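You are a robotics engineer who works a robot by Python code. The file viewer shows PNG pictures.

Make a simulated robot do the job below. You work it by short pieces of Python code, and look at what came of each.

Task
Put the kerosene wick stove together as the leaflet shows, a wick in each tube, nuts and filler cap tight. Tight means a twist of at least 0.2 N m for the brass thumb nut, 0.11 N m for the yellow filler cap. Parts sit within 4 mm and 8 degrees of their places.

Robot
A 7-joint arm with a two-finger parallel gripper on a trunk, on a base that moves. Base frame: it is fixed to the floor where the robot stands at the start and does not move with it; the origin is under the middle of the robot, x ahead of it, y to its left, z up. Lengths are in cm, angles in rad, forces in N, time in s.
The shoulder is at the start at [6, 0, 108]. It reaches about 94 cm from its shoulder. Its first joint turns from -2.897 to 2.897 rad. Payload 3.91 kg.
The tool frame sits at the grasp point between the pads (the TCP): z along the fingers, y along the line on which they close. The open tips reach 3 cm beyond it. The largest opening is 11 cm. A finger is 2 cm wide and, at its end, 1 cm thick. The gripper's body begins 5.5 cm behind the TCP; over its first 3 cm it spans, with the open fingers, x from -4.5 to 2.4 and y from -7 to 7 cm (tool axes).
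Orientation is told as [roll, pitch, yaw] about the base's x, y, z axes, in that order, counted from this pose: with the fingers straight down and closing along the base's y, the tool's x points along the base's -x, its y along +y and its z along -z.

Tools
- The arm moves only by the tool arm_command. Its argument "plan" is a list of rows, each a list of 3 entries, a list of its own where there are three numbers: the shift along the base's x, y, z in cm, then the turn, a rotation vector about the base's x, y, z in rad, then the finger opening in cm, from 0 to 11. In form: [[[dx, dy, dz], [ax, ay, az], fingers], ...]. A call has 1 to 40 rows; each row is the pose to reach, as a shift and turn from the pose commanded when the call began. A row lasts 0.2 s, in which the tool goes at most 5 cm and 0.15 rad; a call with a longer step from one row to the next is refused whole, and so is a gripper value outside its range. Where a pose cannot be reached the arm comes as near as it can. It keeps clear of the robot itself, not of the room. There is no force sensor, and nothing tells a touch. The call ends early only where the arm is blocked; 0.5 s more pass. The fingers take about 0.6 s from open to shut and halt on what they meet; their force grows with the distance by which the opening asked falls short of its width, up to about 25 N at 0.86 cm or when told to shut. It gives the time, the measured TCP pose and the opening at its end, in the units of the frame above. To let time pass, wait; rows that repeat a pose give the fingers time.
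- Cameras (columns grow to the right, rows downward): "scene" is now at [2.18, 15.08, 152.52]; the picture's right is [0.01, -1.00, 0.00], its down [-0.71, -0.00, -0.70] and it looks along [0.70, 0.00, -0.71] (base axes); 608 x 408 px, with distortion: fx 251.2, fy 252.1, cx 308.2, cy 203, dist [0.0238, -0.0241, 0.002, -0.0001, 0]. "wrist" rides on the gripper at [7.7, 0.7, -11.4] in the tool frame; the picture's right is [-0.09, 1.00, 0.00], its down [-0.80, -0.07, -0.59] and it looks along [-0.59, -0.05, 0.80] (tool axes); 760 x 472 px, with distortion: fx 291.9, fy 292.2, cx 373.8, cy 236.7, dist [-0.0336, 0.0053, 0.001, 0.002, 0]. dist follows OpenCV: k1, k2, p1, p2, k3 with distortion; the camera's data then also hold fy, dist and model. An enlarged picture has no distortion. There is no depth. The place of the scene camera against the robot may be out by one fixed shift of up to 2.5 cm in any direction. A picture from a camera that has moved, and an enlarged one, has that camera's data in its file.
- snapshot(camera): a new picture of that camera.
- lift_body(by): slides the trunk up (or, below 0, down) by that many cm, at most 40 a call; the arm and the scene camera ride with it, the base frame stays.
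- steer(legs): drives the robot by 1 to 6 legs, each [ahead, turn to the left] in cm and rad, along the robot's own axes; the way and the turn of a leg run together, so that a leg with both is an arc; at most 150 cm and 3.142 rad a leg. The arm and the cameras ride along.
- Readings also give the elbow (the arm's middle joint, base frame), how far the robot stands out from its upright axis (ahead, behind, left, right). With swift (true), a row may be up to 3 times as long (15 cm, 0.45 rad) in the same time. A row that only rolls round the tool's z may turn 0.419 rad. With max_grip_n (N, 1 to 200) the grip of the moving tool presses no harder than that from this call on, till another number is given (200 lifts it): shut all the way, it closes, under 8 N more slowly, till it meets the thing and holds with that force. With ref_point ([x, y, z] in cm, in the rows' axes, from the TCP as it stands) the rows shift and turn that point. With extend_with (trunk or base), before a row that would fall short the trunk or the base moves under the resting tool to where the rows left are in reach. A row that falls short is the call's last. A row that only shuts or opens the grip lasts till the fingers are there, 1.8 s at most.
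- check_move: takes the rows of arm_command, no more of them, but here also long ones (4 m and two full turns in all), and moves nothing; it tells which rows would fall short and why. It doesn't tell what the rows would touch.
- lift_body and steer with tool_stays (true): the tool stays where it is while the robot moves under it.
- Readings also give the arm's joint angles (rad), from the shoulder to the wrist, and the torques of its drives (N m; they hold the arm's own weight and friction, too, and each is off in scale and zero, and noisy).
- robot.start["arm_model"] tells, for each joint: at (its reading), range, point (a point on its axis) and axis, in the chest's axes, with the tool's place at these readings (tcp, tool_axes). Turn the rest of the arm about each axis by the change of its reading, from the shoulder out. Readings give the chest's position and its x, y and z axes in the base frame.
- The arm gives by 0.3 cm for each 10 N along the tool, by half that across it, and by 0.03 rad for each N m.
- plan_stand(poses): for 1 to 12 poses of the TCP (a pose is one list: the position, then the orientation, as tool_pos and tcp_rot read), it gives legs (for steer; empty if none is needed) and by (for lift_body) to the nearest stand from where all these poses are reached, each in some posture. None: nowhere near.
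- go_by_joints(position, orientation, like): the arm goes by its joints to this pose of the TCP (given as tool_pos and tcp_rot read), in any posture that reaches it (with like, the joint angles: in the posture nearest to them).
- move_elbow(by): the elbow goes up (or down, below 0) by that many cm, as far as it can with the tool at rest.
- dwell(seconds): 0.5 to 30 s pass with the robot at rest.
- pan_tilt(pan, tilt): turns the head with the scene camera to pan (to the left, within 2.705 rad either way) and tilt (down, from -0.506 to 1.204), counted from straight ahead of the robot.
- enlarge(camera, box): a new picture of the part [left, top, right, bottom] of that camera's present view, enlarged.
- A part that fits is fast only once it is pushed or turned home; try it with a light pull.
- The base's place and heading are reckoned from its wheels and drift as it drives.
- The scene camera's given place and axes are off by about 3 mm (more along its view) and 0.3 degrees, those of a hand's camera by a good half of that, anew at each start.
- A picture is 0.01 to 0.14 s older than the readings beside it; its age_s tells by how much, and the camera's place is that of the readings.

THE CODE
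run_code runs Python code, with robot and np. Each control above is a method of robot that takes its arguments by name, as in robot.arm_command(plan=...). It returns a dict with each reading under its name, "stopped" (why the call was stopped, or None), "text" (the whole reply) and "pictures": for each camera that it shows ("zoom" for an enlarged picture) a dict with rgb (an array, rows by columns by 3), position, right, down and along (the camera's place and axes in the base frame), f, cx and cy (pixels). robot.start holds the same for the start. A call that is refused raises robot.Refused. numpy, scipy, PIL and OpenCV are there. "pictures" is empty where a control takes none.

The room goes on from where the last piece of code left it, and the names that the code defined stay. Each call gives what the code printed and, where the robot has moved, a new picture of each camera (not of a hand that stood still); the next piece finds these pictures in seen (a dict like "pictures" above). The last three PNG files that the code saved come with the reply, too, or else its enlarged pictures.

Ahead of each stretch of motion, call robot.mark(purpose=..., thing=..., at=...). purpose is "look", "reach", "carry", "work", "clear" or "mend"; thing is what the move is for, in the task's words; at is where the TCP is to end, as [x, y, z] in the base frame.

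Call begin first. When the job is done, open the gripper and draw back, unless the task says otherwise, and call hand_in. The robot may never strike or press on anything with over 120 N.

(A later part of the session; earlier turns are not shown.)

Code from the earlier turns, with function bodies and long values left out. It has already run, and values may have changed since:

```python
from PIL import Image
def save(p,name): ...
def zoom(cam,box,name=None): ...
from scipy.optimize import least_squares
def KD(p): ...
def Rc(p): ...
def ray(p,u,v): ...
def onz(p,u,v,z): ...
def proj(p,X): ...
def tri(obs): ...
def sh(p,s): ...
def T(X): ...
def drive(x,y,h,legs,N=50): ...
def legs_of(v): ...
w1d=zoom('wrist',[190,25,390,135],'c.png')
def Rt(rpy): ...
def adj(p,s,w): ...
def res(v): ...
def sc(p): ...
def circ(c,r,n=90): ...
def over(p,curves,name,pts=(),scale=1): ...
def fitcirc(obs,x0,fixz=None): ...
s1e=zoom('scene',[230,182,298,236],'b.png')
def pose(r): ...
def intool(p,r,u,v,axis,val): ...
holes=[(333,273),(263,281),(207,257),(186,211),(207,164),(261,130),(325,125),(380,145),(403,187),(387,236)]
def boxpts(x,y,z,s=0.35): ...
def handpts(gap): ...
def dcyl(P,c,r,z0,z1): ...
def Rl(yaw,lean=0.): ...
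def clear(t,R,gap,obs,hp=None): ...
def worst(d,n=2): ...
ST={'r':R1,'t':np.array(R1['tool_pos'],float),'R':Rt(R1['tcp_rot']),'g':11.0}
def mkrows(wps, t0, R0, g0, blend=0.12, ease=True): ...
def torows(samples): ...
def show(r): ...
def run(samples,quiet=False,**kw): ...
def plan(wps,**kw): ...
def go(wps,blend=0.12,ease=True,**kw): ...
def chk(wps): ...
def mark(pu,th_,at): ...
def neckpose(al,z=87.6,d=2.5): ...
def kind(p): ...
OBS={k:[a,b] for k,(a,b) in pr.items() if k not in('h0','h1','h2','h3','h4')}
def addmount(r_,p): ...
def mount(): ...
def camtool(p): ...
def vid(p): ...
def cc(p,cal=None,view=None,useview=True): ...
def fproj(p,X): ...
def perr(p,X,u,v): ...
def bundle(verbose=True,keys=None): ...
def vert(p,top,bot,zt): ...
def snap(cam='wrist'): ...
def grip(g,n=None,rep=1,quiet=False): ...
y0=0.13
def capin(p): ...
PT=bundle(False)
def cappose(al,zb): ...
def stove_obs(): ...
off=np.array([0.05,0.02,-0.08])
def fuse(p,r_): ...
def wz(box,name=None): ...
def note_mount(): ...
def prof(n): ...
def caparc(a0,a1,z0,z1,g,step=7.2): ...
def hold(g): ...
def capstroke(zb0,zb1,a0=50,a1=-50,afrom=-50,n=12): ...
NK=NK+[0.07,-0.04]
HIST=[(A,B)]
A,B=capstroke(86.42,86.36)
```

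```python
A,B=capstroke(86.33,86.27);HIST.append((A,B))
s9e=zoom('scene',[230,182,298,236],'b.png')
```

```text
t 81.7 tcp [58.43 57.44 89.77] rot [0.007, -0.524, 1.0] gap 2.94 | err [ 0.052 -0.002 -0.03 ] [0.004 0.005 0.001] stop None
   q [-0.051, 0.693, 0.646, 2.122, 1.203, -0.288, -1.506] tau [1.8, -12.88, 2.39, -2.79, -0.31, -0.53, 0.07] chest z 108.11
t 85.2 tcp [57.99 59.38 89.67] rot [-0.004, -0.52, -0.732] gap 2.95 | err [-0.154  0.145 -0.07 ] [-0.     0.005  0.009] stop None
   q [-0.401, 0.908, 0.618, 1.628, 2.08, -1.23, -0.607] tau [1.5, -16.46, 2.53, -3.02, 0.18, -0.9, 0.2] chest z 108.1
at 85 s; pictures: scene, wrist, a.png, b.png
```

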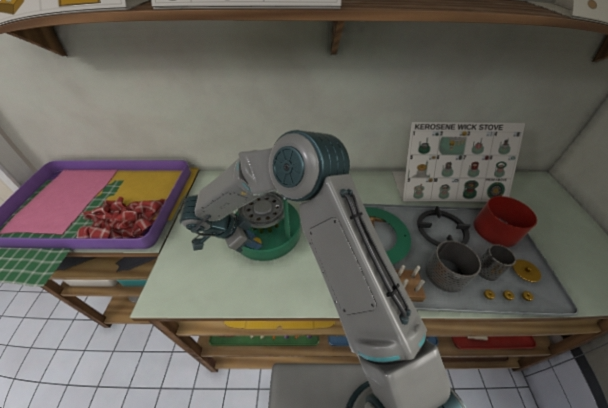

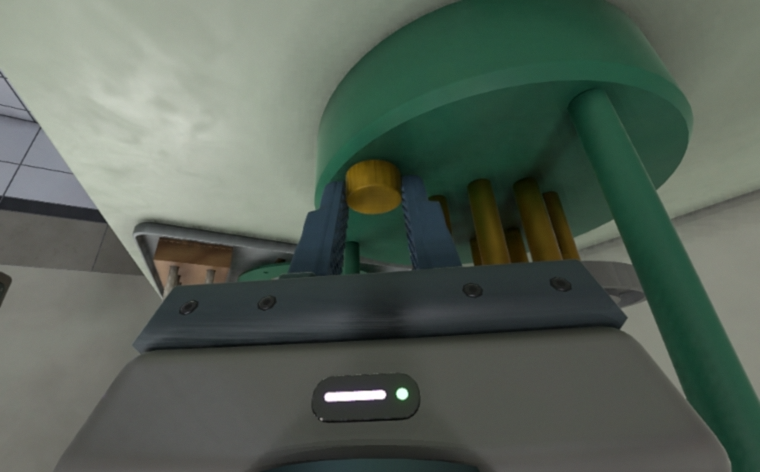

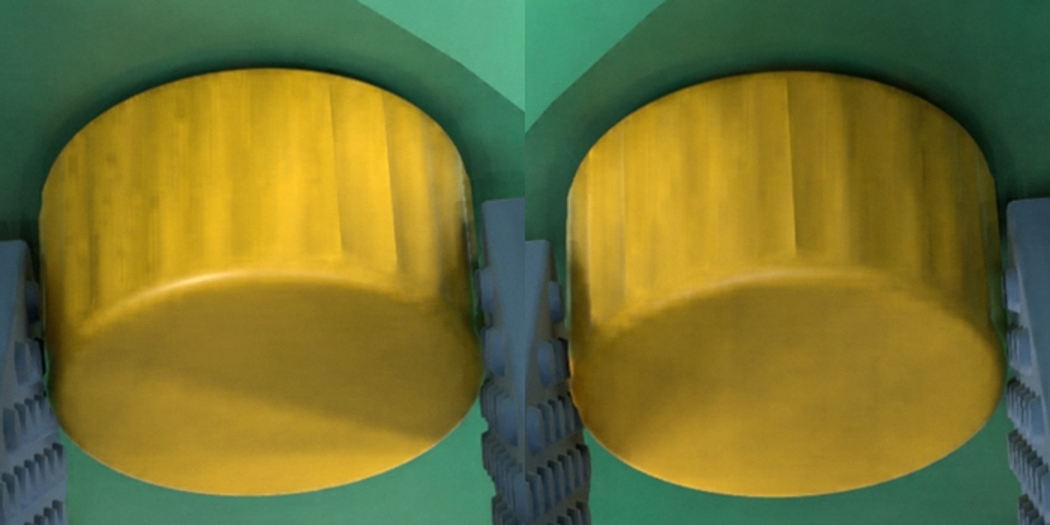

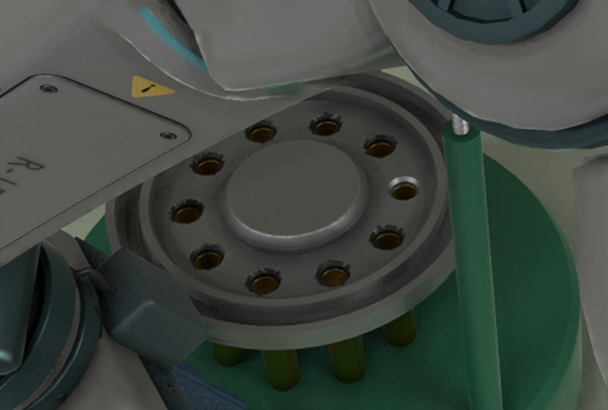

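```python
print(worst(clear(*cappose(-57,86.27),2.9,stove_obs()),2))
s=[(cappose(a,86.27)[0]-off,cappose(a,86.27)[1],0) for a in (-50,-51.5,-53.5,-55.5,-57)]
r=run(s,max_grip_n=18)
B2=wz([320,130,430,220])
im=np.hstack([B['rgb'][110:460,200:550],B2['rgb'][110:460,200:550]]).astype(float)
Image.fromarray(np.clip(im*1.8,0,255).astype(np.uint8)).resize((1050,525)).save('a.png')
s9e=zoom('scene',[230,182,298,236],'b.png')
```

```text
[('fing-plate', 0.44), ('fing-tank', 0.51)]
t 86.4 tcp [58.32 59.27 89.83] rot [-0.003, -0.519, -0.848] gap 2.93 | err [ 0.072 -0.065  0.09 ] [0.002 0.005 0.015] stop None
   q [-0.407, 0.927, 0.611, 1.578, 2.135, -1.272, -0.557] tau [0.8, -16.96, 2.59, -3.92, -0.3, -0.85, 0.34] chest z 108.09
at 86 s; pictures: scene, wrist, a.png, b.png
```

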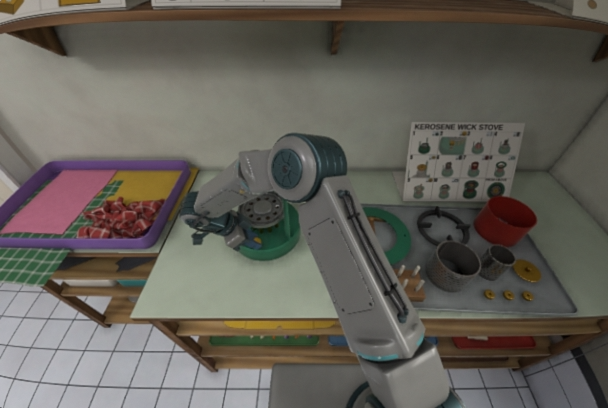

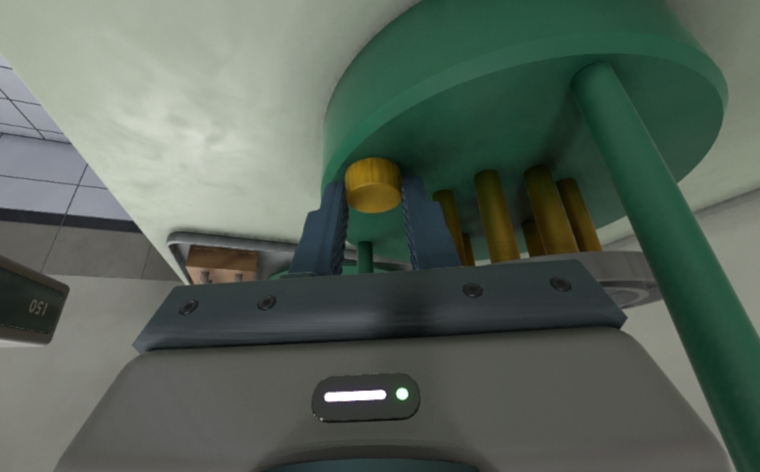

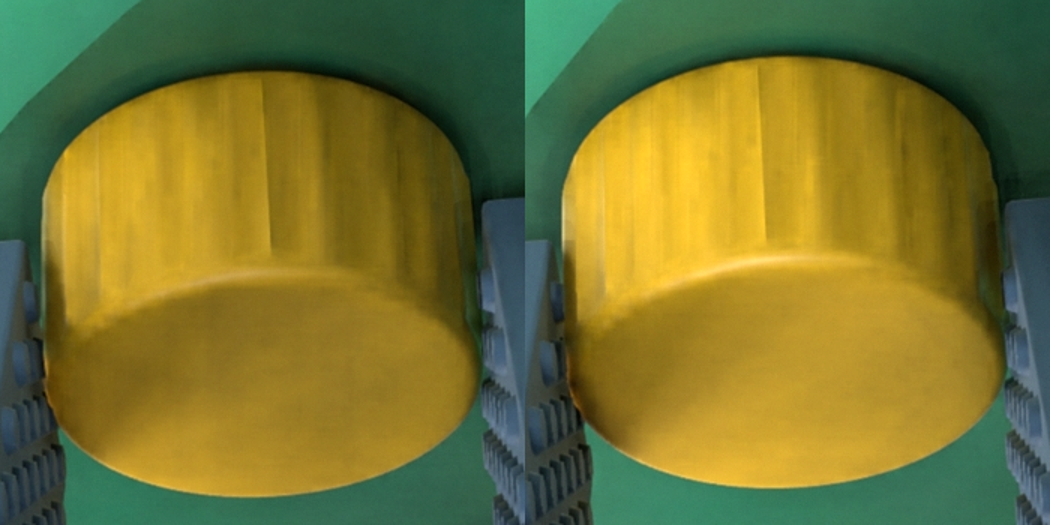

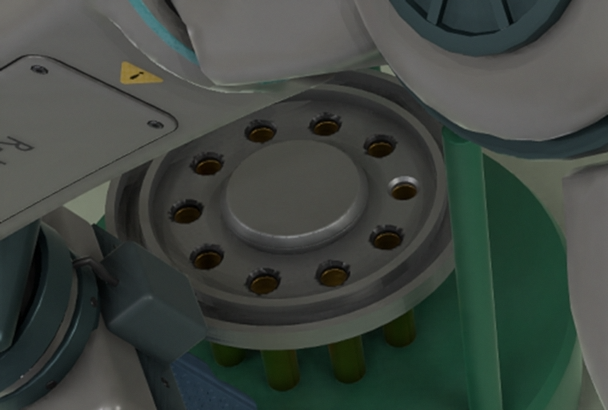

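```python
WK=np.array([PT['w%d'%i] for i in range(10)]);print(WK)
C=np.array([68.68,59.70])
def wickobs(skip=()): return [('wick%d'%i,WK[i][:2],0.45,83,89) for i in range(10) if i not in skip]
TRAY=[('cylB',[68.6,-1.0],5.9,81,91),('cylS',[75.2,-12.5],3.4,81,91)]
def pathclear(s,obs,gap=None,extra=None):
    best=[];cache={}
    for p,R,g in s:
        gg=round(gap if gap is not None else g,1)
        if gg not in cache:
            cache[gg]=handpts(gg)
            if extra is not None: cache[gg]['held']=extra
        near=[o for o in obs if np.linalg.norm(np.array(o[1])[:2]-p[:2])<32]
        best.append(worst(clear(p,R,gg,near,cache[gg]),1)[0] if near else ('far',99))
    return best
Rw=Rl(0.2);hovw=WK[0]+[0,0,8]
t0,R0=ST['t'],ST['R']
wps=[(t0-4*R0[:,2]+[-1.5,0,0.5],R0,3.9,2.5),([52,55,100],Rl(-0.55,0.3),3.2),([54.5,38,103],Rl(-0.05,0.08),2.6),(hovw,Rw,2.6,3.2)]
s=[(t0,R0,3.9)]+mkrows(wps,t0,R0,3.9,blend=0.2)
print(len(s),pathclear(s,stove_obs()+wickobs()));chk(wps)
```

```text
[[55.683 25.708 88.359]
 [56.735 21.597 88.358]
 [57.707 17.498 88.517]
 [58.768 13.4   88.425]
 [59.708  9.346 88.592]
 [59.627 26.764 88.645]
 [60.684 22.675 88.597]
 [61.741 18.578 88.559]
 [62.731 14.529 88.622]
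 [63.79  10.418 88.595]]
20 [('fing-plate', 0.2), ('fing-plate', 0.23), ('fing-plate', 0.35), ('fing-plate', 0.74), ('fing-plate', 1.37), ('fing-plate', 2.34), ('fing-plate', 3.85), ('fing-plate', 5.8), ('fing-plate', 7.57), ('body-stud1', 7.47), ('body-stud1', 6.41), ('body-stud1', 6.64), ('body-stud1', 8.01), ('body-stud1', 9.8), ('fing-wick0', 9.47), ('fing-wick0', 7.15), ('fing-wick0', 5.61), ('fing-wick0', 4.78), ('fing-wick0', 4.49), ('fing-wick0', 4.44)]
every row is in reach
at 86 s; pictures: scene, wrist
```

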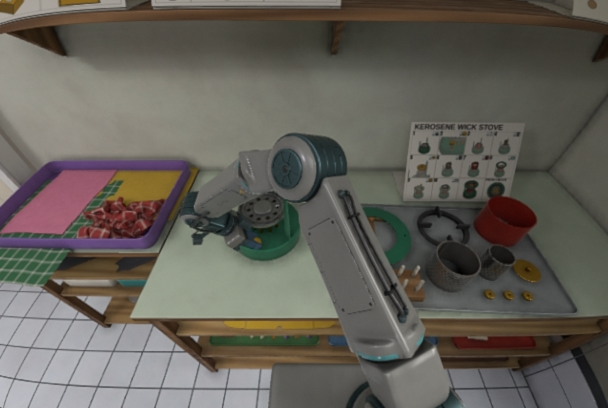

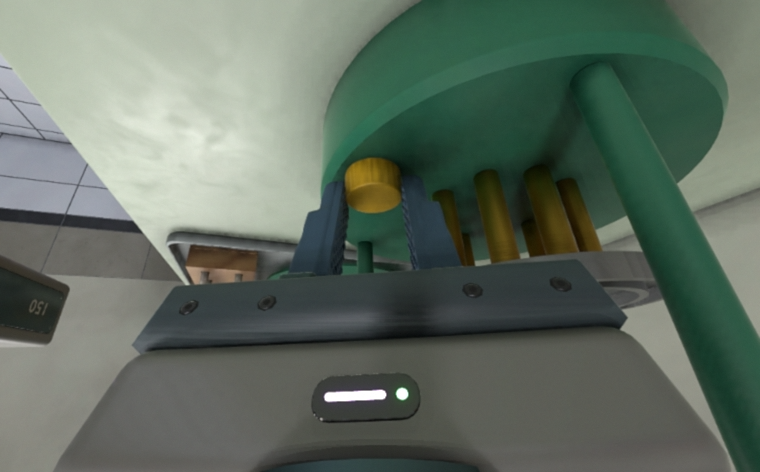

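```python
fw=np.array([np.cos(y0-np.radians(57)),np.sin(y0-np.radians(57)),0])
wps=[(t0-3.5*fw+[0,0,3],R0,3.6,2.0),([52,56,99],Rl(-0.6,0.33),3.2),([54.5,38,103],Rl(-0.05,0.08),2.6),(hovw,Rw,2.6,3.2)]
s=[(t0,R0,3.6)]+mkrows(wps,t0,R0,3.6,blend=0.16)
print(pathclear(s,stove_obs()+wickobs()+[('cap',NK,1.46,86,87.7)])[:8])
mark('clear','yellow filler cap',wps[0][0])
r=run(s[:1],quiet=True)
mark('reach','wick',WK[0]+[0,0,2])
r=run(s[1:])
W8=note_mount();R8=r
w8a=wz([130,80,430,270]);save(w8a,'a.png')
w8b=wz([320,120,430,230]);save(w8b,'b.png')
s10=zoom('scene',[230,182,298,260],'c.png')
```

```text
[('fing-cap', 0.29), ('fing-cap', 0.29), ('fing-cap', 0.31), ('fing-plate', 1.05), ('fing-plate', 1.68), ('fing-plate', 2.66), ('fing-plate', 4.46), ('fing-plate', 6.42)]
t 91.1 tcp [55.58 25.79 96.22] rot [0.003, 0.002, 0.203] gap 2.62 | err [-0.103  0.082 -0.139] [0.003 0.003 0.003] stop None
   q [1.155, 0.553, 1.37, 2.429, 2.321, -0.777, -2.222] tau [-0.27, -7.45, 3.04, -3.08, -0.1, -0.07, 0.07] chest z 108.09
at 91 s; pictures: scene, wrist, a.png, b.png, c.png
```

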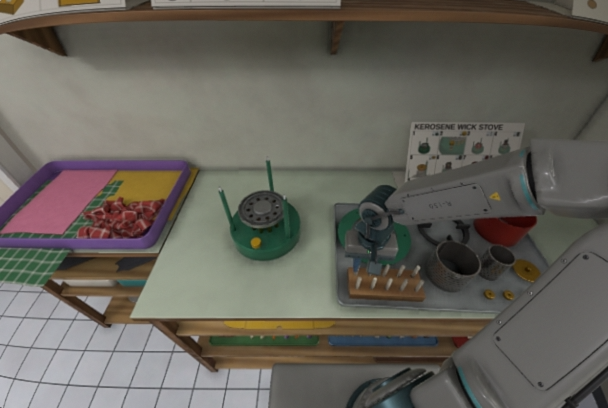

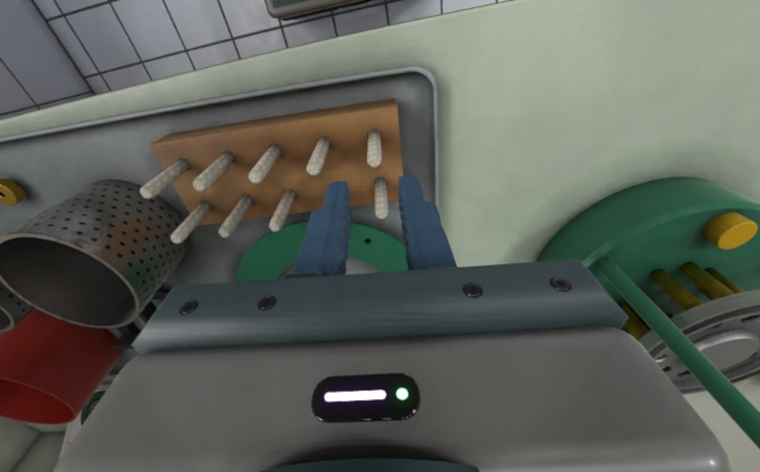

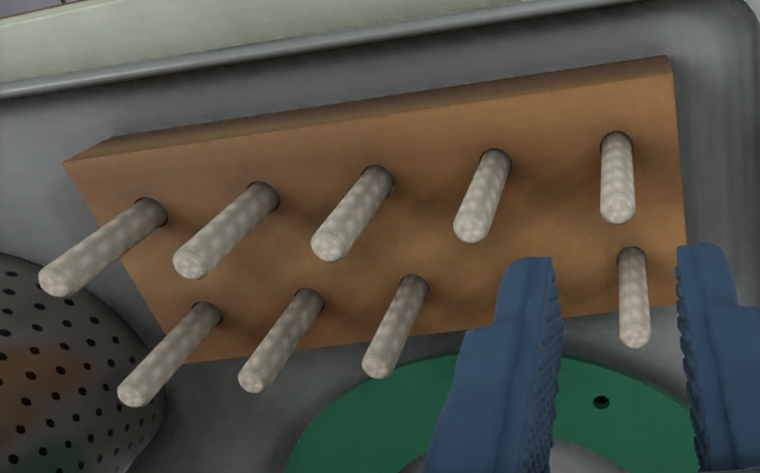

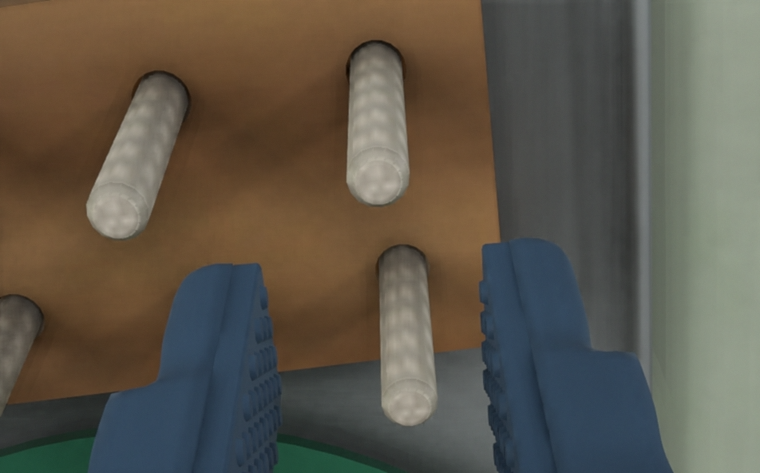

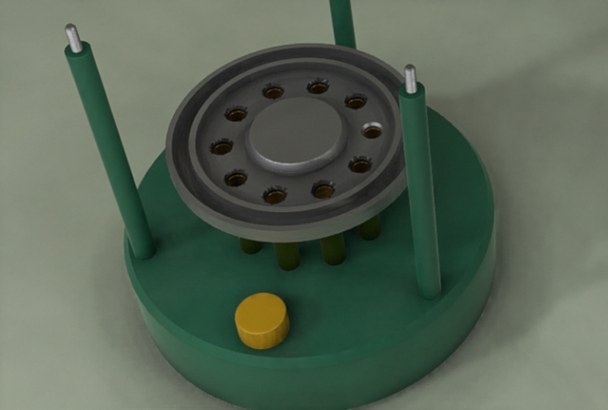

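```python
for i,uv in zip([0,1,2,3,4,5,7,8,9],[(619,208),(470,226),(329,246),(191,264),(57,282),(636,335),(377,365),(253,380),(134,393)]): OBS['w%d'%i].append((w8a,*uv))
hb8={0:(616,147),1:(495,164),2:(377,181),3:(262,197),4:(150,212),5:(632,260),7:(414,289),8:(310,303),9:(206,315)}
hb1={0:(608,174),1:(490,182),2:(373,189),3:(256,196),4:(140,203),5:(618,305),7:(398,318),8:(289,324),9:(180,330)}
for i in hb8: OBS['k%d'%i]=[(w8a,*hb8[i]),(w1d,*hb1[i])]
OBS['rh0'].append((w8a,601,402));OBS['b1'].append((w8a,671,71));OBS['b2'].append((w8a,64,162))
PT=bundle(False)
for i in range(10): print(i,PT['w%d'%i],PT.get('k%d'%i),np.round([np.linalg.norm(perr(cc(p),PT['w%d'%i],u,v)) for p,u,v in OBS['w%d'%i]],1))
print({k:PT[k] for k in('b0','b1','b2','rh0','neck','postL','h0','h1','h2','h3','h4','n0')})
X=PT['w0'];print('dia',62/w8b['f']*((X-cc(w8b)['position'])@cc(w8b)['along']),'hole',58/w8b['f']*((PT['k0']-cc(w8b)['position'])@cc(w8b)['along']))
print(vert(cc(w8a),(671,71),(667,56),PT['b1'][2]),vert(cc(w8a),(64,162),(112,137),PT['b2'][2]))
print(fitcirc([(cc(s1e),holes)],[68,59,4.5],PT['h1'][2]))
print(r['text'])
```

```text
scene [ 0.746 -1.336  1.356] [-7.366 -0.747 -1.004] 
wrist [-0.235 -0.135  0.201] [-2.182  3.186  2.499] sd [0.041 0.06  0.107] [2.881 2.185 1.669] tip [0.936 2.987 0.056] rms 0.3909581217139629
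0 [55.636 25.784 88.423] [55.476 25.753 83.465] [0.8 0.7 1.1]
1 [56.721 21.613 88.267] [56.555 21.678 83.348] [0.6 0.1 0.4]
2 [57.695 17.545 88.469] [57.58  17.623 83.429] [0.4 0.9 0.4]
3 [58.741 13.437 88.45 ] [58.629 13.534 83.394] [0.7 0.2 0.2]
4 [59.717  9.376 88.552] [59.686  9.415 83.302] [0.2 0.7 0.7]
5 [59.587 26.811 88.702] [59.586 26.792 83.438] [0.5 0.1 0.2]
6 [60.666 22.713 88.575] None [0.1 0.1]
7 [61.709 18.622 88.593] [61.675 18.667 83.492] [0.2 0.2 0.1]
8 [62.689 14.579 88.685] [62.684 14.657 83.569] [0.4 0.2 0.2]
9 [63.8   10.433 88.523] [63.734 10.534 83.485] [0.2 0.3 0.2]
{'b0': array([61.123, 29.361, 83.337]), 'b1': array([52.931, 27.277, 83.367]), 'b2': array([58.218,  6.897, 83.176]), 'rh0': array([67.288, 26.412, 82.226]), 'neck': array([59.017, 58.396, 87.35 ]), 'postL': array([ 62.24 ,  68.218, 105.012]), 'h0': array([65.294, 56.591, 92.497]), 'h1': array([64.098, 59.197, 92.443]), 'h2': array([64.638, 61.99 , 92.46 ]), 'h3': array([66.712, 63.964, 92.443]), 'h4': array([69.499, 64.332, 92.46 ]), 'n0': array([ 65.575, -11.283,  81.988])}
dia 0.9897942418241998 hole 1.1072556605036183
(array([52.926, 27.225, 83.367]), np.float64(81.12132743789257), array([-0.499,  0.151])) (array([58.199,  6.896, 83.176]), np.float64(80.28989125340289), array([-0.205, -0.386]))
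(array([68.694, 59.807,  4.62 ]), np.float64(0.0499938710214991))
clock: 91.1
tool_pos: [55.58, 25.79, 96.22]
tcp_rot: [0.003, 0.002, 0.203]
finger_gap: 2.62
joint angles: [1.155, 0.553, 1.37, 2.429, 2.321, -0.777, -2.222]
joint torques: [-0.27, -7.45, 3.04, -3.08, -0.1, -0.07, 0.07]
elbow: [41.82, 2.83, 139.9]
joints allow a turn about the tool's z of: [5.76, -1.222]
trunk travel left (down, up): [-52.5, 8.5]
robot x, y, heading: [19.86, 15.01, 0.288]
stands out: [43.4, 25.5, 25.8, 25.8]
chest position: [19.99, 14.74, 108.09]
chest axes: [[0.9592, 0.2828, -0.0001], [-0.2828, 0.9592, 0.0002], [0.0002, -0.0001, 1.0]]
head pan, tilt: [0.007, 0.796]
at 91 s; pictures: none, as the robot has not moved
```

```python
WK=np.array([PT['w%d'%i] for i in range(10)]);KB={i:PT['k%d'%i] for i in hb8}
Ai=np.array([[1,i%5,i//5] for i in range(10)],float)
rowsA=np.vstack([Ai,Ai[list(KB)]]);rowsB=np.vstack([WK[:,:2],[KB[i][:2] for i in KB]])
G=Ai@np.linalg.lstsq(rowsA,rowsB,rcond=None)[0];print(WK[:,:2]-G)
WG=np.c_[0.5*G+0.5*WK[:,:2],np.full(10,88.6)]
C=np.array([68.68,59.78]);ZF=92.46;RH=4.61;A0=np.radians(7.3)
HOLE=np.array([[*(C+RH*np.array([np.cos(A0+k*np.pi/5),np.sin(A0+k*np.pi/5)])),ZF] for k in range(10)]);print(HOLE)
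print([onz(cc(s1e),*h,ZF)[:2] for h in holes])
POST=[C+10.55*np.array([np.cos(a),np.sin(a)]) for a in A0+np.radians([120,240,0])];print(POST)
def actual():
    p=note_mount();t,R=camtool(p);return t,R
def offset():
    t,R=camtool(fuse(snap(),ST['r']));return t-ST['t']
print(offset())
wickpts=boxpts((-.5,.5),(-.5,.5),(1.8,9.3),.5)
Rw0=Rl(A0)
def holepose(k,yaw,z): return np.r_[HOLE[k][:2],z],Rl(yaw)
wps=[(np.r_[WG[0][:2],95],Rw,0,2.5),(np.r_[WG[0][:2]+[0,3],102],Rw,0),([57.5,52,104.5],Rw0,0),([62,58,104.3],Rw0,0),(np.r_[HOLE[5][:2],103.5],Rw0,0,2.5)]
s=mkrows(wps,np.r_[WG[0][:2],90.4],Rw,0,blend=0.16);print(len(s),pathclear(s,stove_obs()+wickobs([0]),gap=1,extra=wickpts))
chk([(np.r_[WG[0][:2],90.4],Rw)]+wps+[holepose(5,A0,96)]+[holepose(k,A0+a,96) for k,a in [(6,.628),(7,1.257),(8,-1.257),(9,-.628),(0,0),(1,.628),(2,1.257),(3,-1.257),(4,-.628)]])
```

```text
[[ 0.066  0.044]
 [ 0.114 -0.045]
 [ 0.052 -0.031]
 [ 0.061 -0.056]
 [ 0.    -0.035]
 [-0.017 -0.008]
 [ 0.025 -0.024]
 [ 0.032 -0.033]
 [-0.025  0.007]
 [ 0.05  -0.056]]
[[73.253 60.366 92.46 ]
 [72.035 62.942 92.46 ]
 [69.536 64.31  92.46 ]
 [66.71  63.948 92.46 ]
 [64.636 61.994 92.46 ]
 [64.107 59.194 92.46 ]
 [65.325 56.618 92.46 ]
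 [67.824 55.25  92.46 ]
 [70.65  55.612 92.46 ]
 [72.724 57.566 92.46 ]]
[array([65.328, 56.614]), array([64.091, 59.196]), array([64.613, 61.973]), array([66.715, 63.969]), array([69.5  , 64.335]), array([72.098, 62.967]), array([73.211, 60.381]), array([72.766, 57.572]), array([70.701, 55.662]), array([67.876, 55.255])]
[array([62.287, 68.172]), array([64.609, 50.047]), array([79.144, 61.121])]
[-0.101  0.058 -0.104]
17 [('fing-wick1', 2.34), ('fing-wick1', 2.35), ('fing-wick1', 2.74), ('held-wick5', 3.03), ('held-wick5', 3.02), ('held-wick5', 4.82), ('held-wick5', 7.43), ('body-stud1', 8.47), ('body-stud1', 6.16), ('body-stud1', 5.4), ('body-stud1', 5.13), ('fing-post1', 4.39), ('held-plate', 2.51), ('held-plate', 1.48), ('held-plate', 1.12), ('held-plate', 0.9), ('held-plate', 0.85)]
would fall short: row 14 (row 14: joint 7 at its end (1 is at the shoulder); short by 0.5 cm and 0.105 rad; another posture of the arm reaches the last pose; with extend_with the robot looks for a place from which the rows are in reach)
at 91 s; pictures: scene, wrist
```

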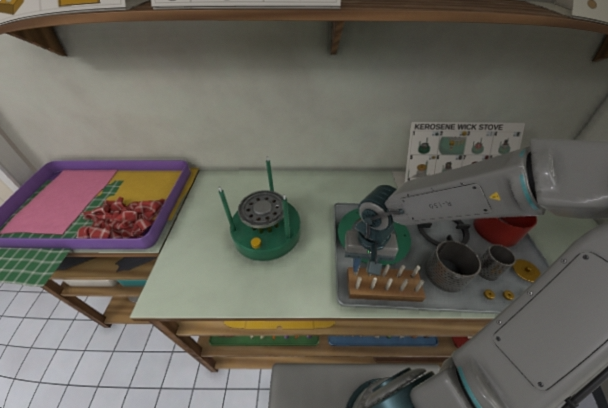

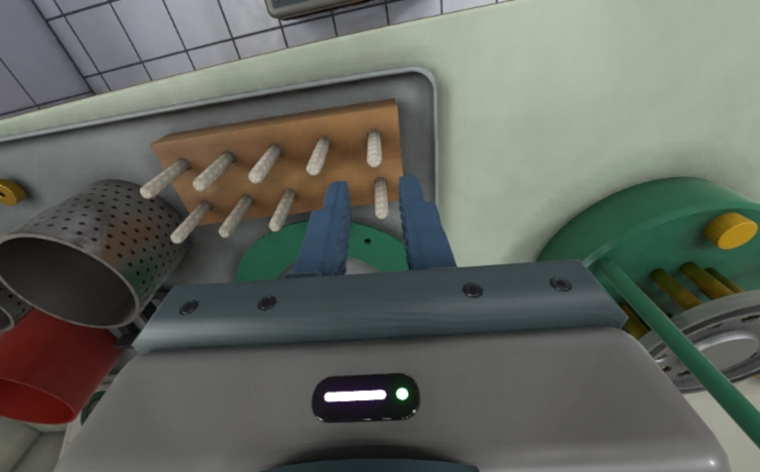

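```python
off=np.array([-0.07,0.05,-0.1])
g_t=np.r_[WG[0][:2],90.4]
mark('reach','wick',g_t)
r=go([(g_t-off,Rw,2.6,2.0)])
note_mount();w9=wz([320,120,430,230])
over(cc(w9),[circ(WG[0],.5),circ(KB[0],.55)],'a.png',pts=[WG[0]]);print(offset())
```

```text
t 92.5 tcp [55.71 25.67 90.35] rot [0.001, 0.003, 0.201] gap 2.62 | err [ 0.037 -0.043 -0.15 ] [0.    0.003 0.001] stop None
   q [0.944, 0.635, 1.105, 2.463, 2.087, -0.653, -2.035] tau [0.03, -9.4, 3.44, -2.19, -0.13, 0.07, 0.09] chest z 108.09
[ 0.029 -0.025 -0.125]
at 93 s; pictures: scene, wrist, a.png
```

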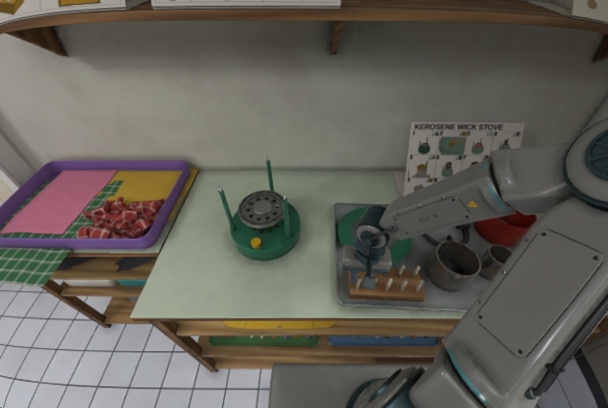

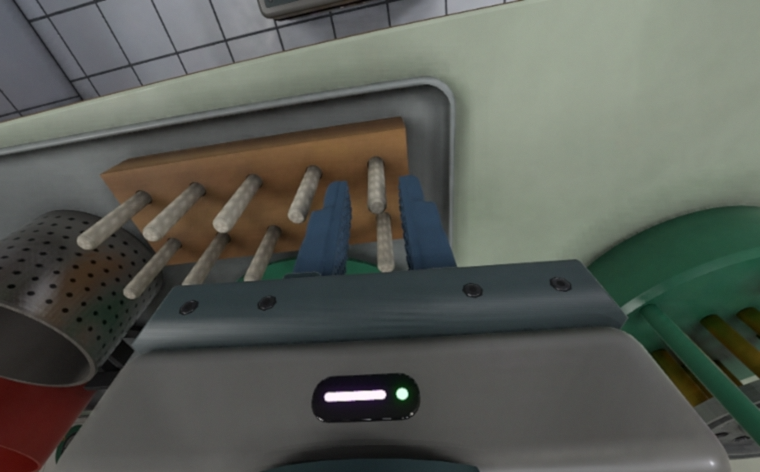

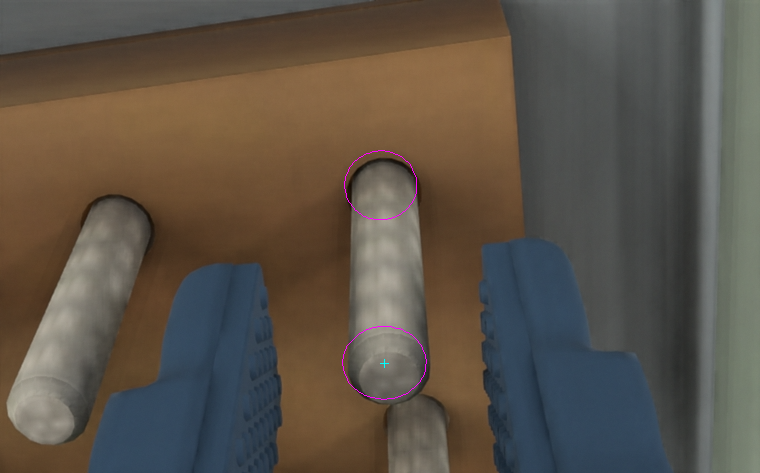

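```python
r=grip(0,10);note_mount();w9b=wz([320,120,430,230]);save(w9b,'a.png');tg=camtool(w9b)[0]
p0=ST['t'].copy()
wps=[(np.r_[p0[:2],94.5],Rw,0,2.2),(np.r_[p0[:2]+[0,3],102],Rw,0),([57.5,52,105],Rw0,0),([61.5,58,104.8],Rw0,0),(np.r_[HOLE[5][:2],104.0],Rw0,0,2.5)]
mark('carry','wick',np.r_[HOLE[5][:2],96.3])
r=go(wps,blend=0.16)
W10=note_mount();w10=wz([320,120,430,230]);save(w10,'b.png')
w10a=wz([270,100,490,270]);over(cc(w10a),[circ(h,.55) for h in HOLE],'c.png',scale=1.3)
s11=zoom('scene',[230,170,298,236])
```

```text
t 93.9 tcp [55.72 25.69 90.33] rot [0.001, 0.003, 0.201] gap 0.89 | err [ 0.047 -0.023 -0.17 ] [0.    0.003 0.001] stop None
   q [0.942, 0.635, 1.105, 2.463, 2.087, -0.653, -2.035] tau [0.28, -8.81, 3.31, -2.29, -0.08, -0.1, 0.04] chest z 108.09
t 97.7 tcp [ 64.2   59.3  103.98] rot [0.0, 0.004, 0.129] gap 0.88 | err [ 0.093  0.106 -0.02 ] [-0.001  0.004  0.002] stop None
   q [0.065, 0.857, 1.07, 1.438, 2.384, -1.293, -1.922] tau [0.38, -15.53, 4.9, -4.03, -0.08, 0.03, 0.03] chest z 108.04
at 98 s; pictures: scene, wrist, a.png, b.png, c.png
```

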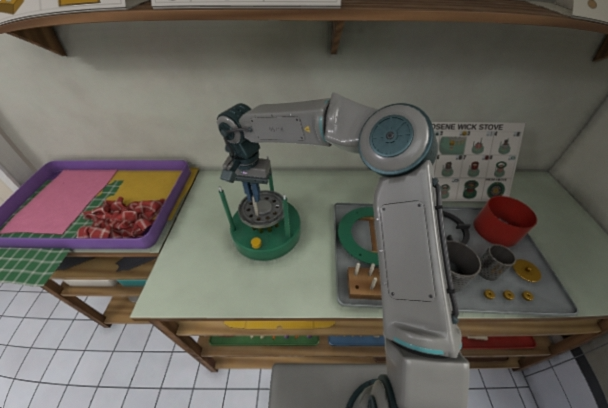

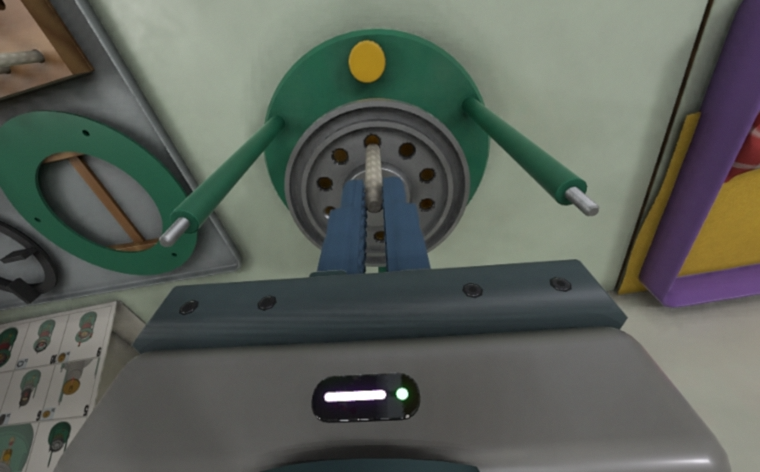

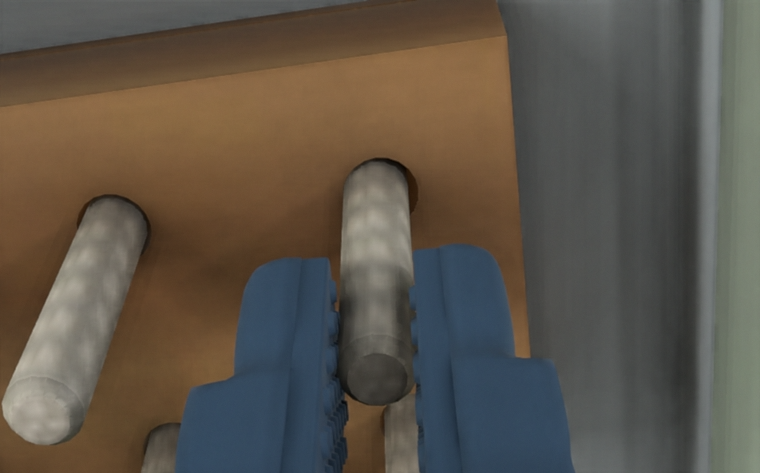

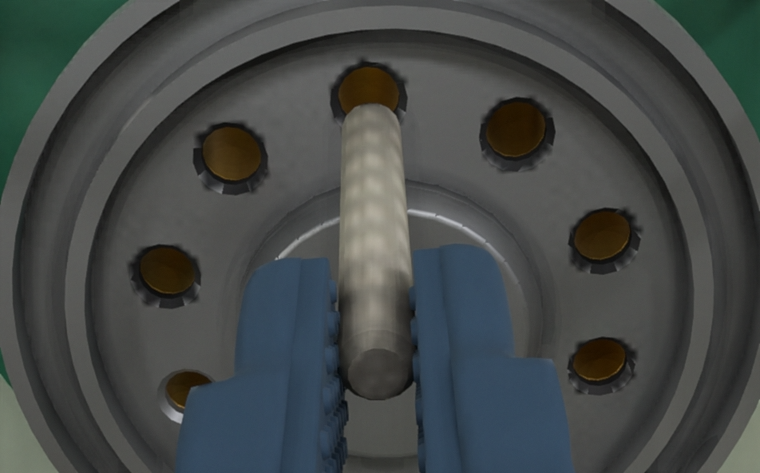

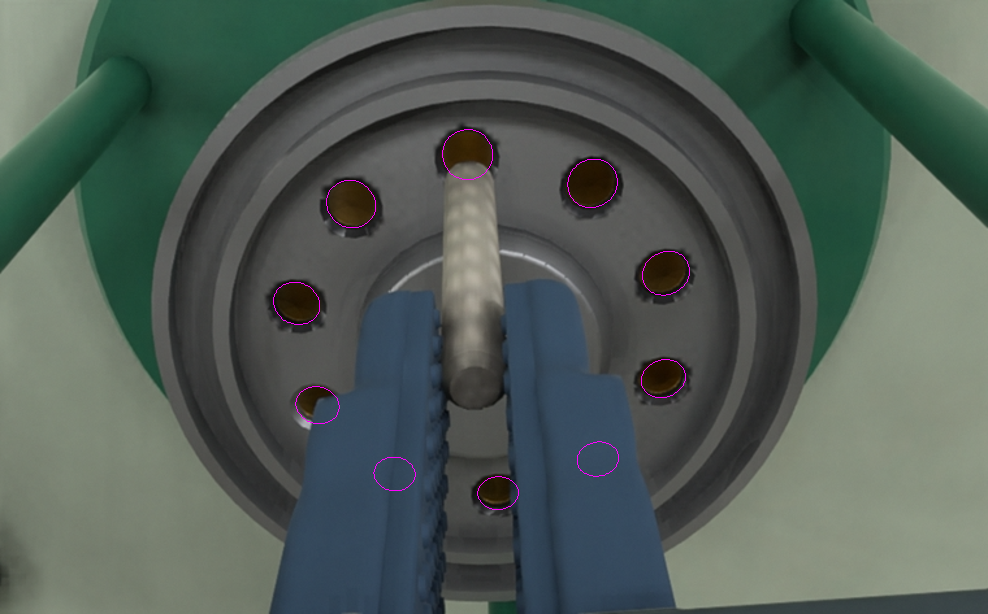

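```python
s11=zoom('scene',[236,182,290,224],'a.png')
t,R=camtool(w10);print(t)
def wickmodel(top,bot,r=0.45):
    return [circ(top,r*.62),circ(top+(bot-top)/np.linalg.norm(bot-top)*.25,r),circ(bot,r*.62),circ(bot-(bot-top)/np.linalg.norm(bot-top)*.25,r)]
top=t+R@[0.05,0,1.75];bot=t+R@[0.2,0,1.75+7.5]
over(cc(s11),wickmodel(top,bot)+[circ(h,.55) for h in HOLE],'b.png',scale=1.5)
over(cc(w10),wickmodel(top,bot),'c.png')
```

```text
[ 64.173  59.295 103.995]
at 98 s; pictures: a.png, b.png, c.png
```

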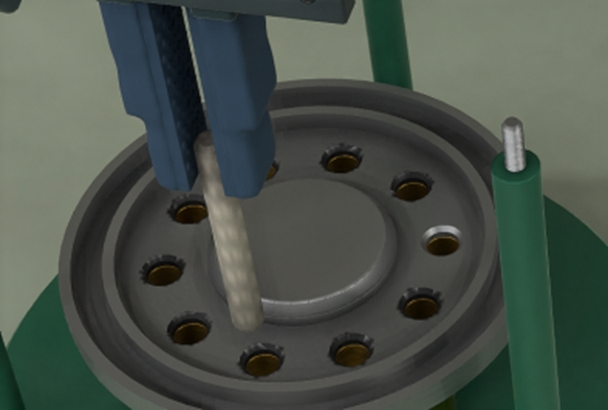

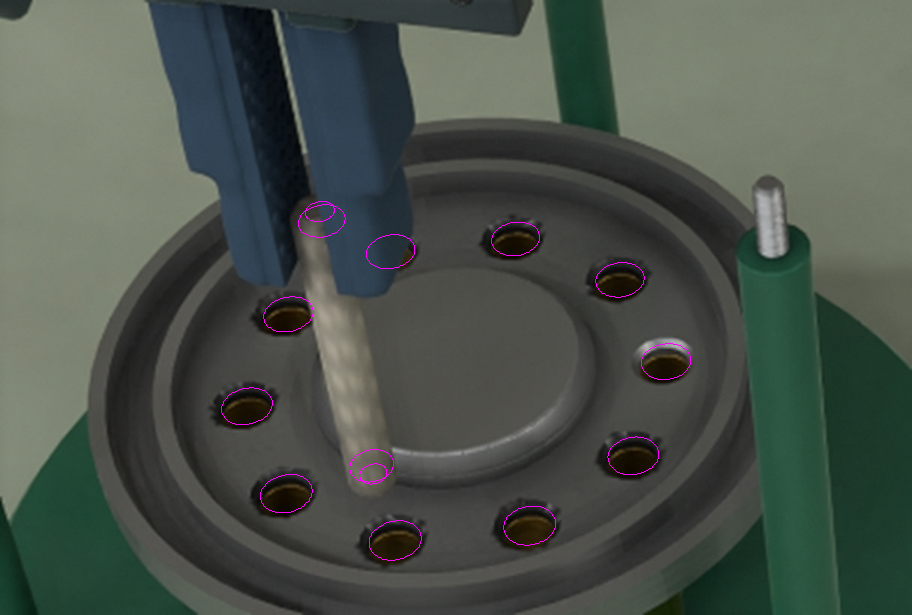

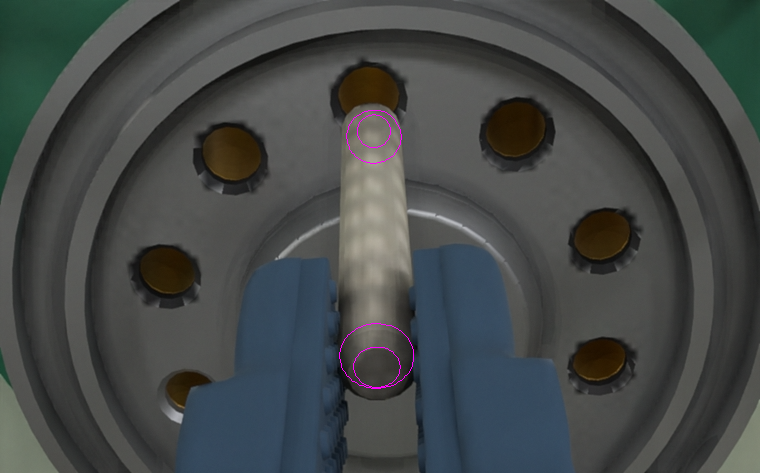

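```python
off=np.array([0.06,0.07,-0.06])
def fwd(yaw): return np.array([np.cos(yaw),np.sin(yaw),0])
def lft(yaw): return np.array([-np.sin(yaw),np.cos(yaw),0])
h=HOLE[5]
mark('work','wick',np.r_[h[:2],96.4])
r=go([(np.r_[h[:2],102.6]+0.15*fwd(A0)+0.03*lft(A0)-off,Rw0,0,1.2),(np.r_[h[:2],101]+0.15*fwd(A0)-off,Rw0,0,0.9),(np.r_[h[:2],96.4]+0.05*fwd(A0)-off,Rw0,0,1.3)])
note_mount();w11=wz([320,120,430,230]);save(w11,'a.png');s12=zoom('scene',[236,182,290,224],'b.png')
```

```text
t 100.1 tcp [64.15 59.15 96.26] rot [0.0, 0.002, 0.129] gap 0.88 | err [ 0.053  0.019 -0.2  ] [-0.     0.002  0.002] stop None
   q [0.044, 0.935, 0.99, 1.518, 2.314, -1.148, -1.873] tau [0.24, -16.05, 5.54, -3.4, 0.26, 0.09, 0.03] chest z 108.05
at 100 s; pictures: scene, wrist, a.png, b.png
```

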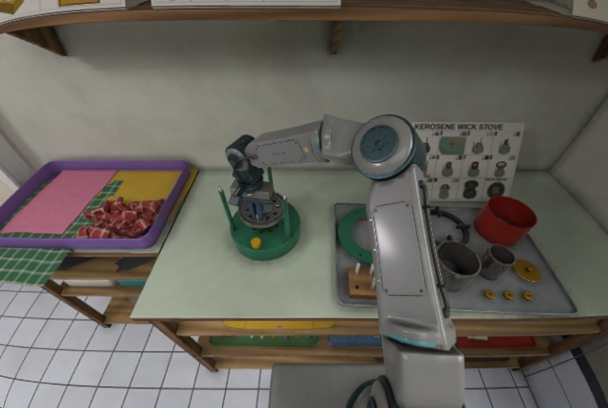

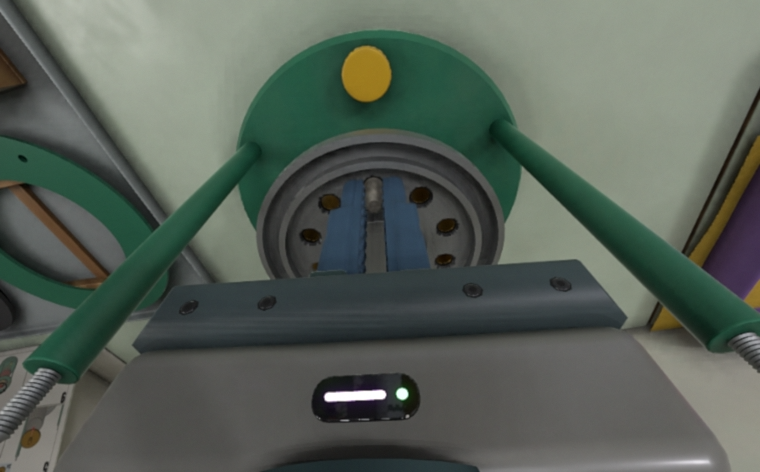

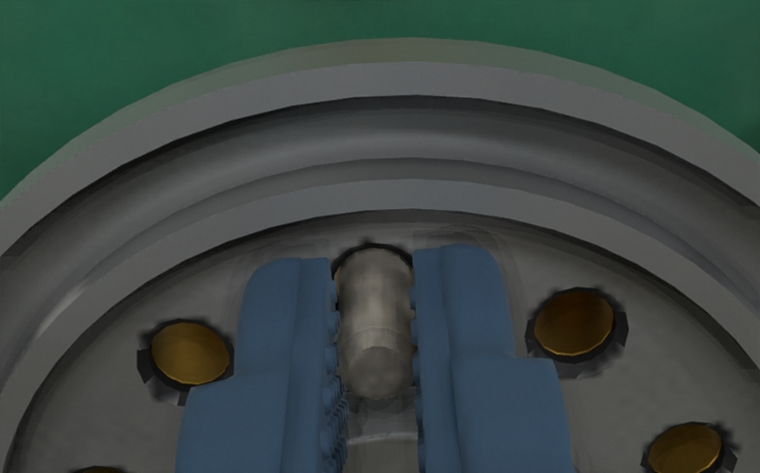

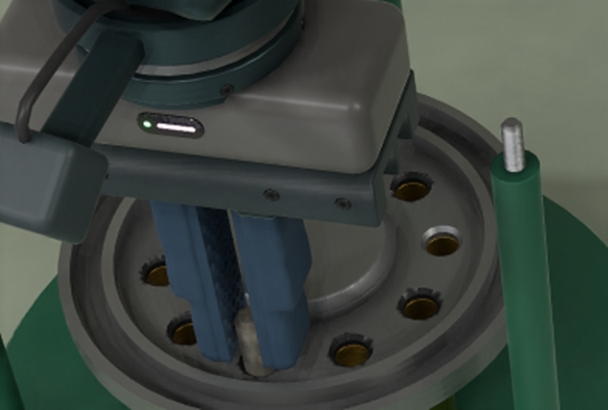

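```python
r=go([(ST['t']-[0,0,0.5],Rw0,0,0.6)],ease=False)
w12=wz([320,120,430,230]);save(w12,'a.png')
mark('clear','wick',ST['t'])
r=grip(1.7)
note_mount();w13=wz([320,120,430,230]);save(w13,'b.png');s12=zoom('scene',[236,182,290,224],'c.png')
```

```text
t 100.6 tcp [64.21 59.06 96.06] rot [0.0, 0.002, 0.129] gap 0.88 | err [ 0.113 -0.071  0.1  ] [-0.     0.002  0.002] stop None
   q [0.044, 0.937, 0.986, 1.524, 2.311, -1.141, -1.869] tau [-1.24, -15.18, 5.28, -2.62, 0.62, -0.08, 0.09] chest z 108.05
t 101.4 tcp [64.05 59.15 95.9 ] rot [0.0, 0.002, 0.129] gap 1.69 | err [-0.047  0.019 -0.06 ] [-0.     0.002  0.002] stop None
   q [0.042, 0.939, 0.986, 1.524, 2.309, -1.14, -1.868] tau [-0.24, -15.87, 5.32, -3.79, 0.09, -0.08, -0.01] chest z 108.05
at 101 s; pictures: scene, wrist, a.png, b.png, c.png
```

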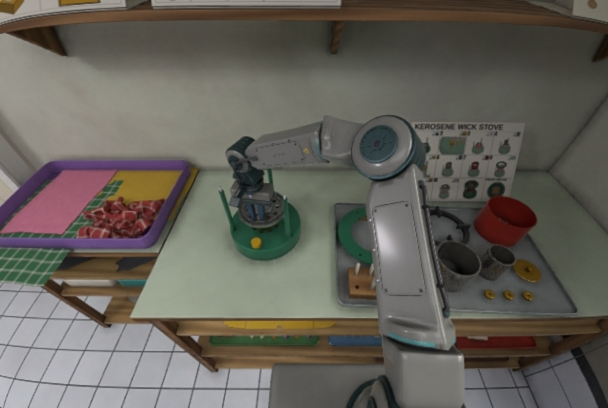

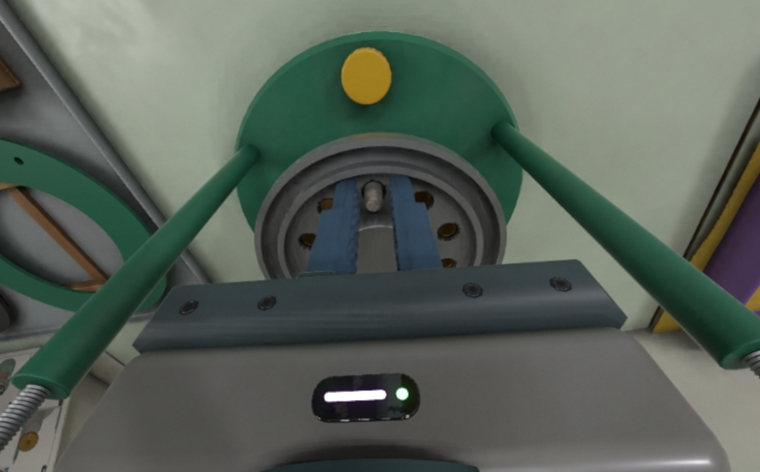

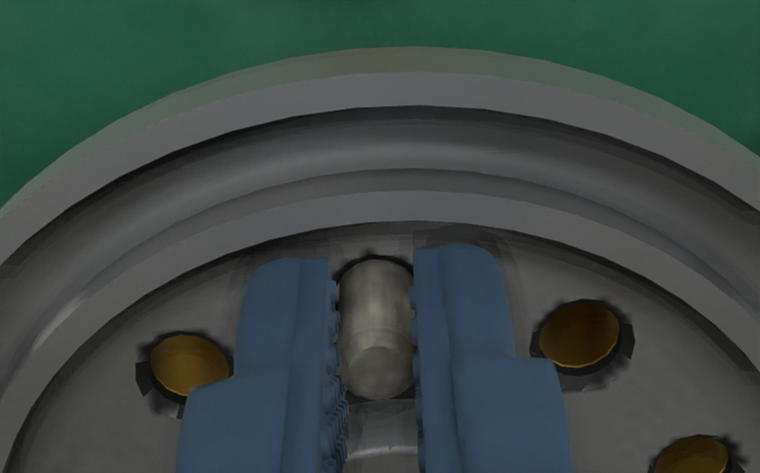

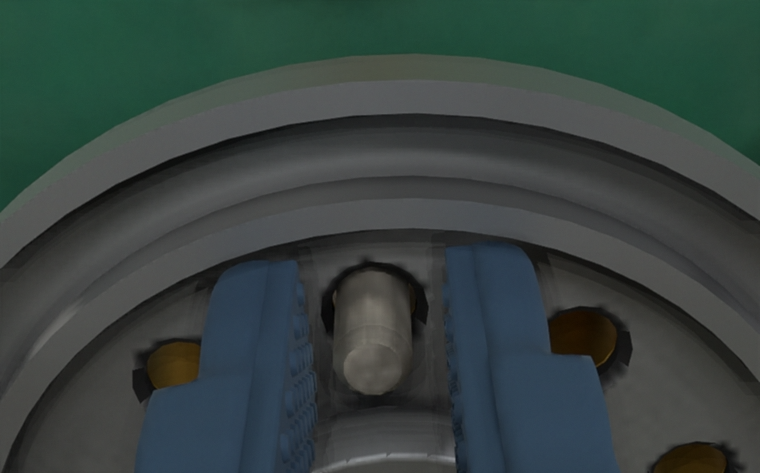

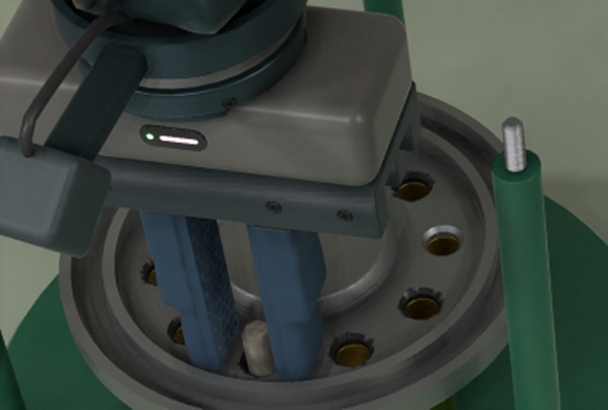

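```python
s12=zoom('scene',[246,206,268,222],'a.png')
print(onz(cc(w13),372,368,94.3),onz(cc(w13),372,368,94.1),onz(cc(w13),372,368,94.5),HOLE[5])
def ztop(p,uv,xy):
    o=least_squares(lambda zz:fproj(p,np.r_[xy,zz])-uv,[94]);return o.x[0],o.fun
print(ztop(cc(w13),(372,368),HOLE[5][:2]),ztop(cc(w13),(374,311),HOLE[5][:2]))
print(ztop(cc(w12),(378,372),HOLE[5][:2]),ztop(cc(w11),(378,372),HOLE[5][:2]))
over(cc(s12),[circ(np.r_[HOLE[5][:2],94.3],.3),circ(HOLE[5],.7),circ(HOLE[6],.7)],'b.png')
p=zoom('scene',[490,132,520,156],'c.png')
```

```text
[63.905 59.084 94.3  ] [64.022 59.089 94.1  ] [63.787 59.079 94.5  ] [64.107 59.194 92.46 ]
(np.float64(93.94481260427449), array([ 8.312, -0.114])) (np.float64(92.47225021985601), array([ 5.532, -0.076]))
(np.float64(94.43404075075752), array([ 9.572, -0.222])) (np.float64(94.56288037564102), array([ 1.764, -0.025]))
at 101 s; pictures: a.png, b.png, c.png
```

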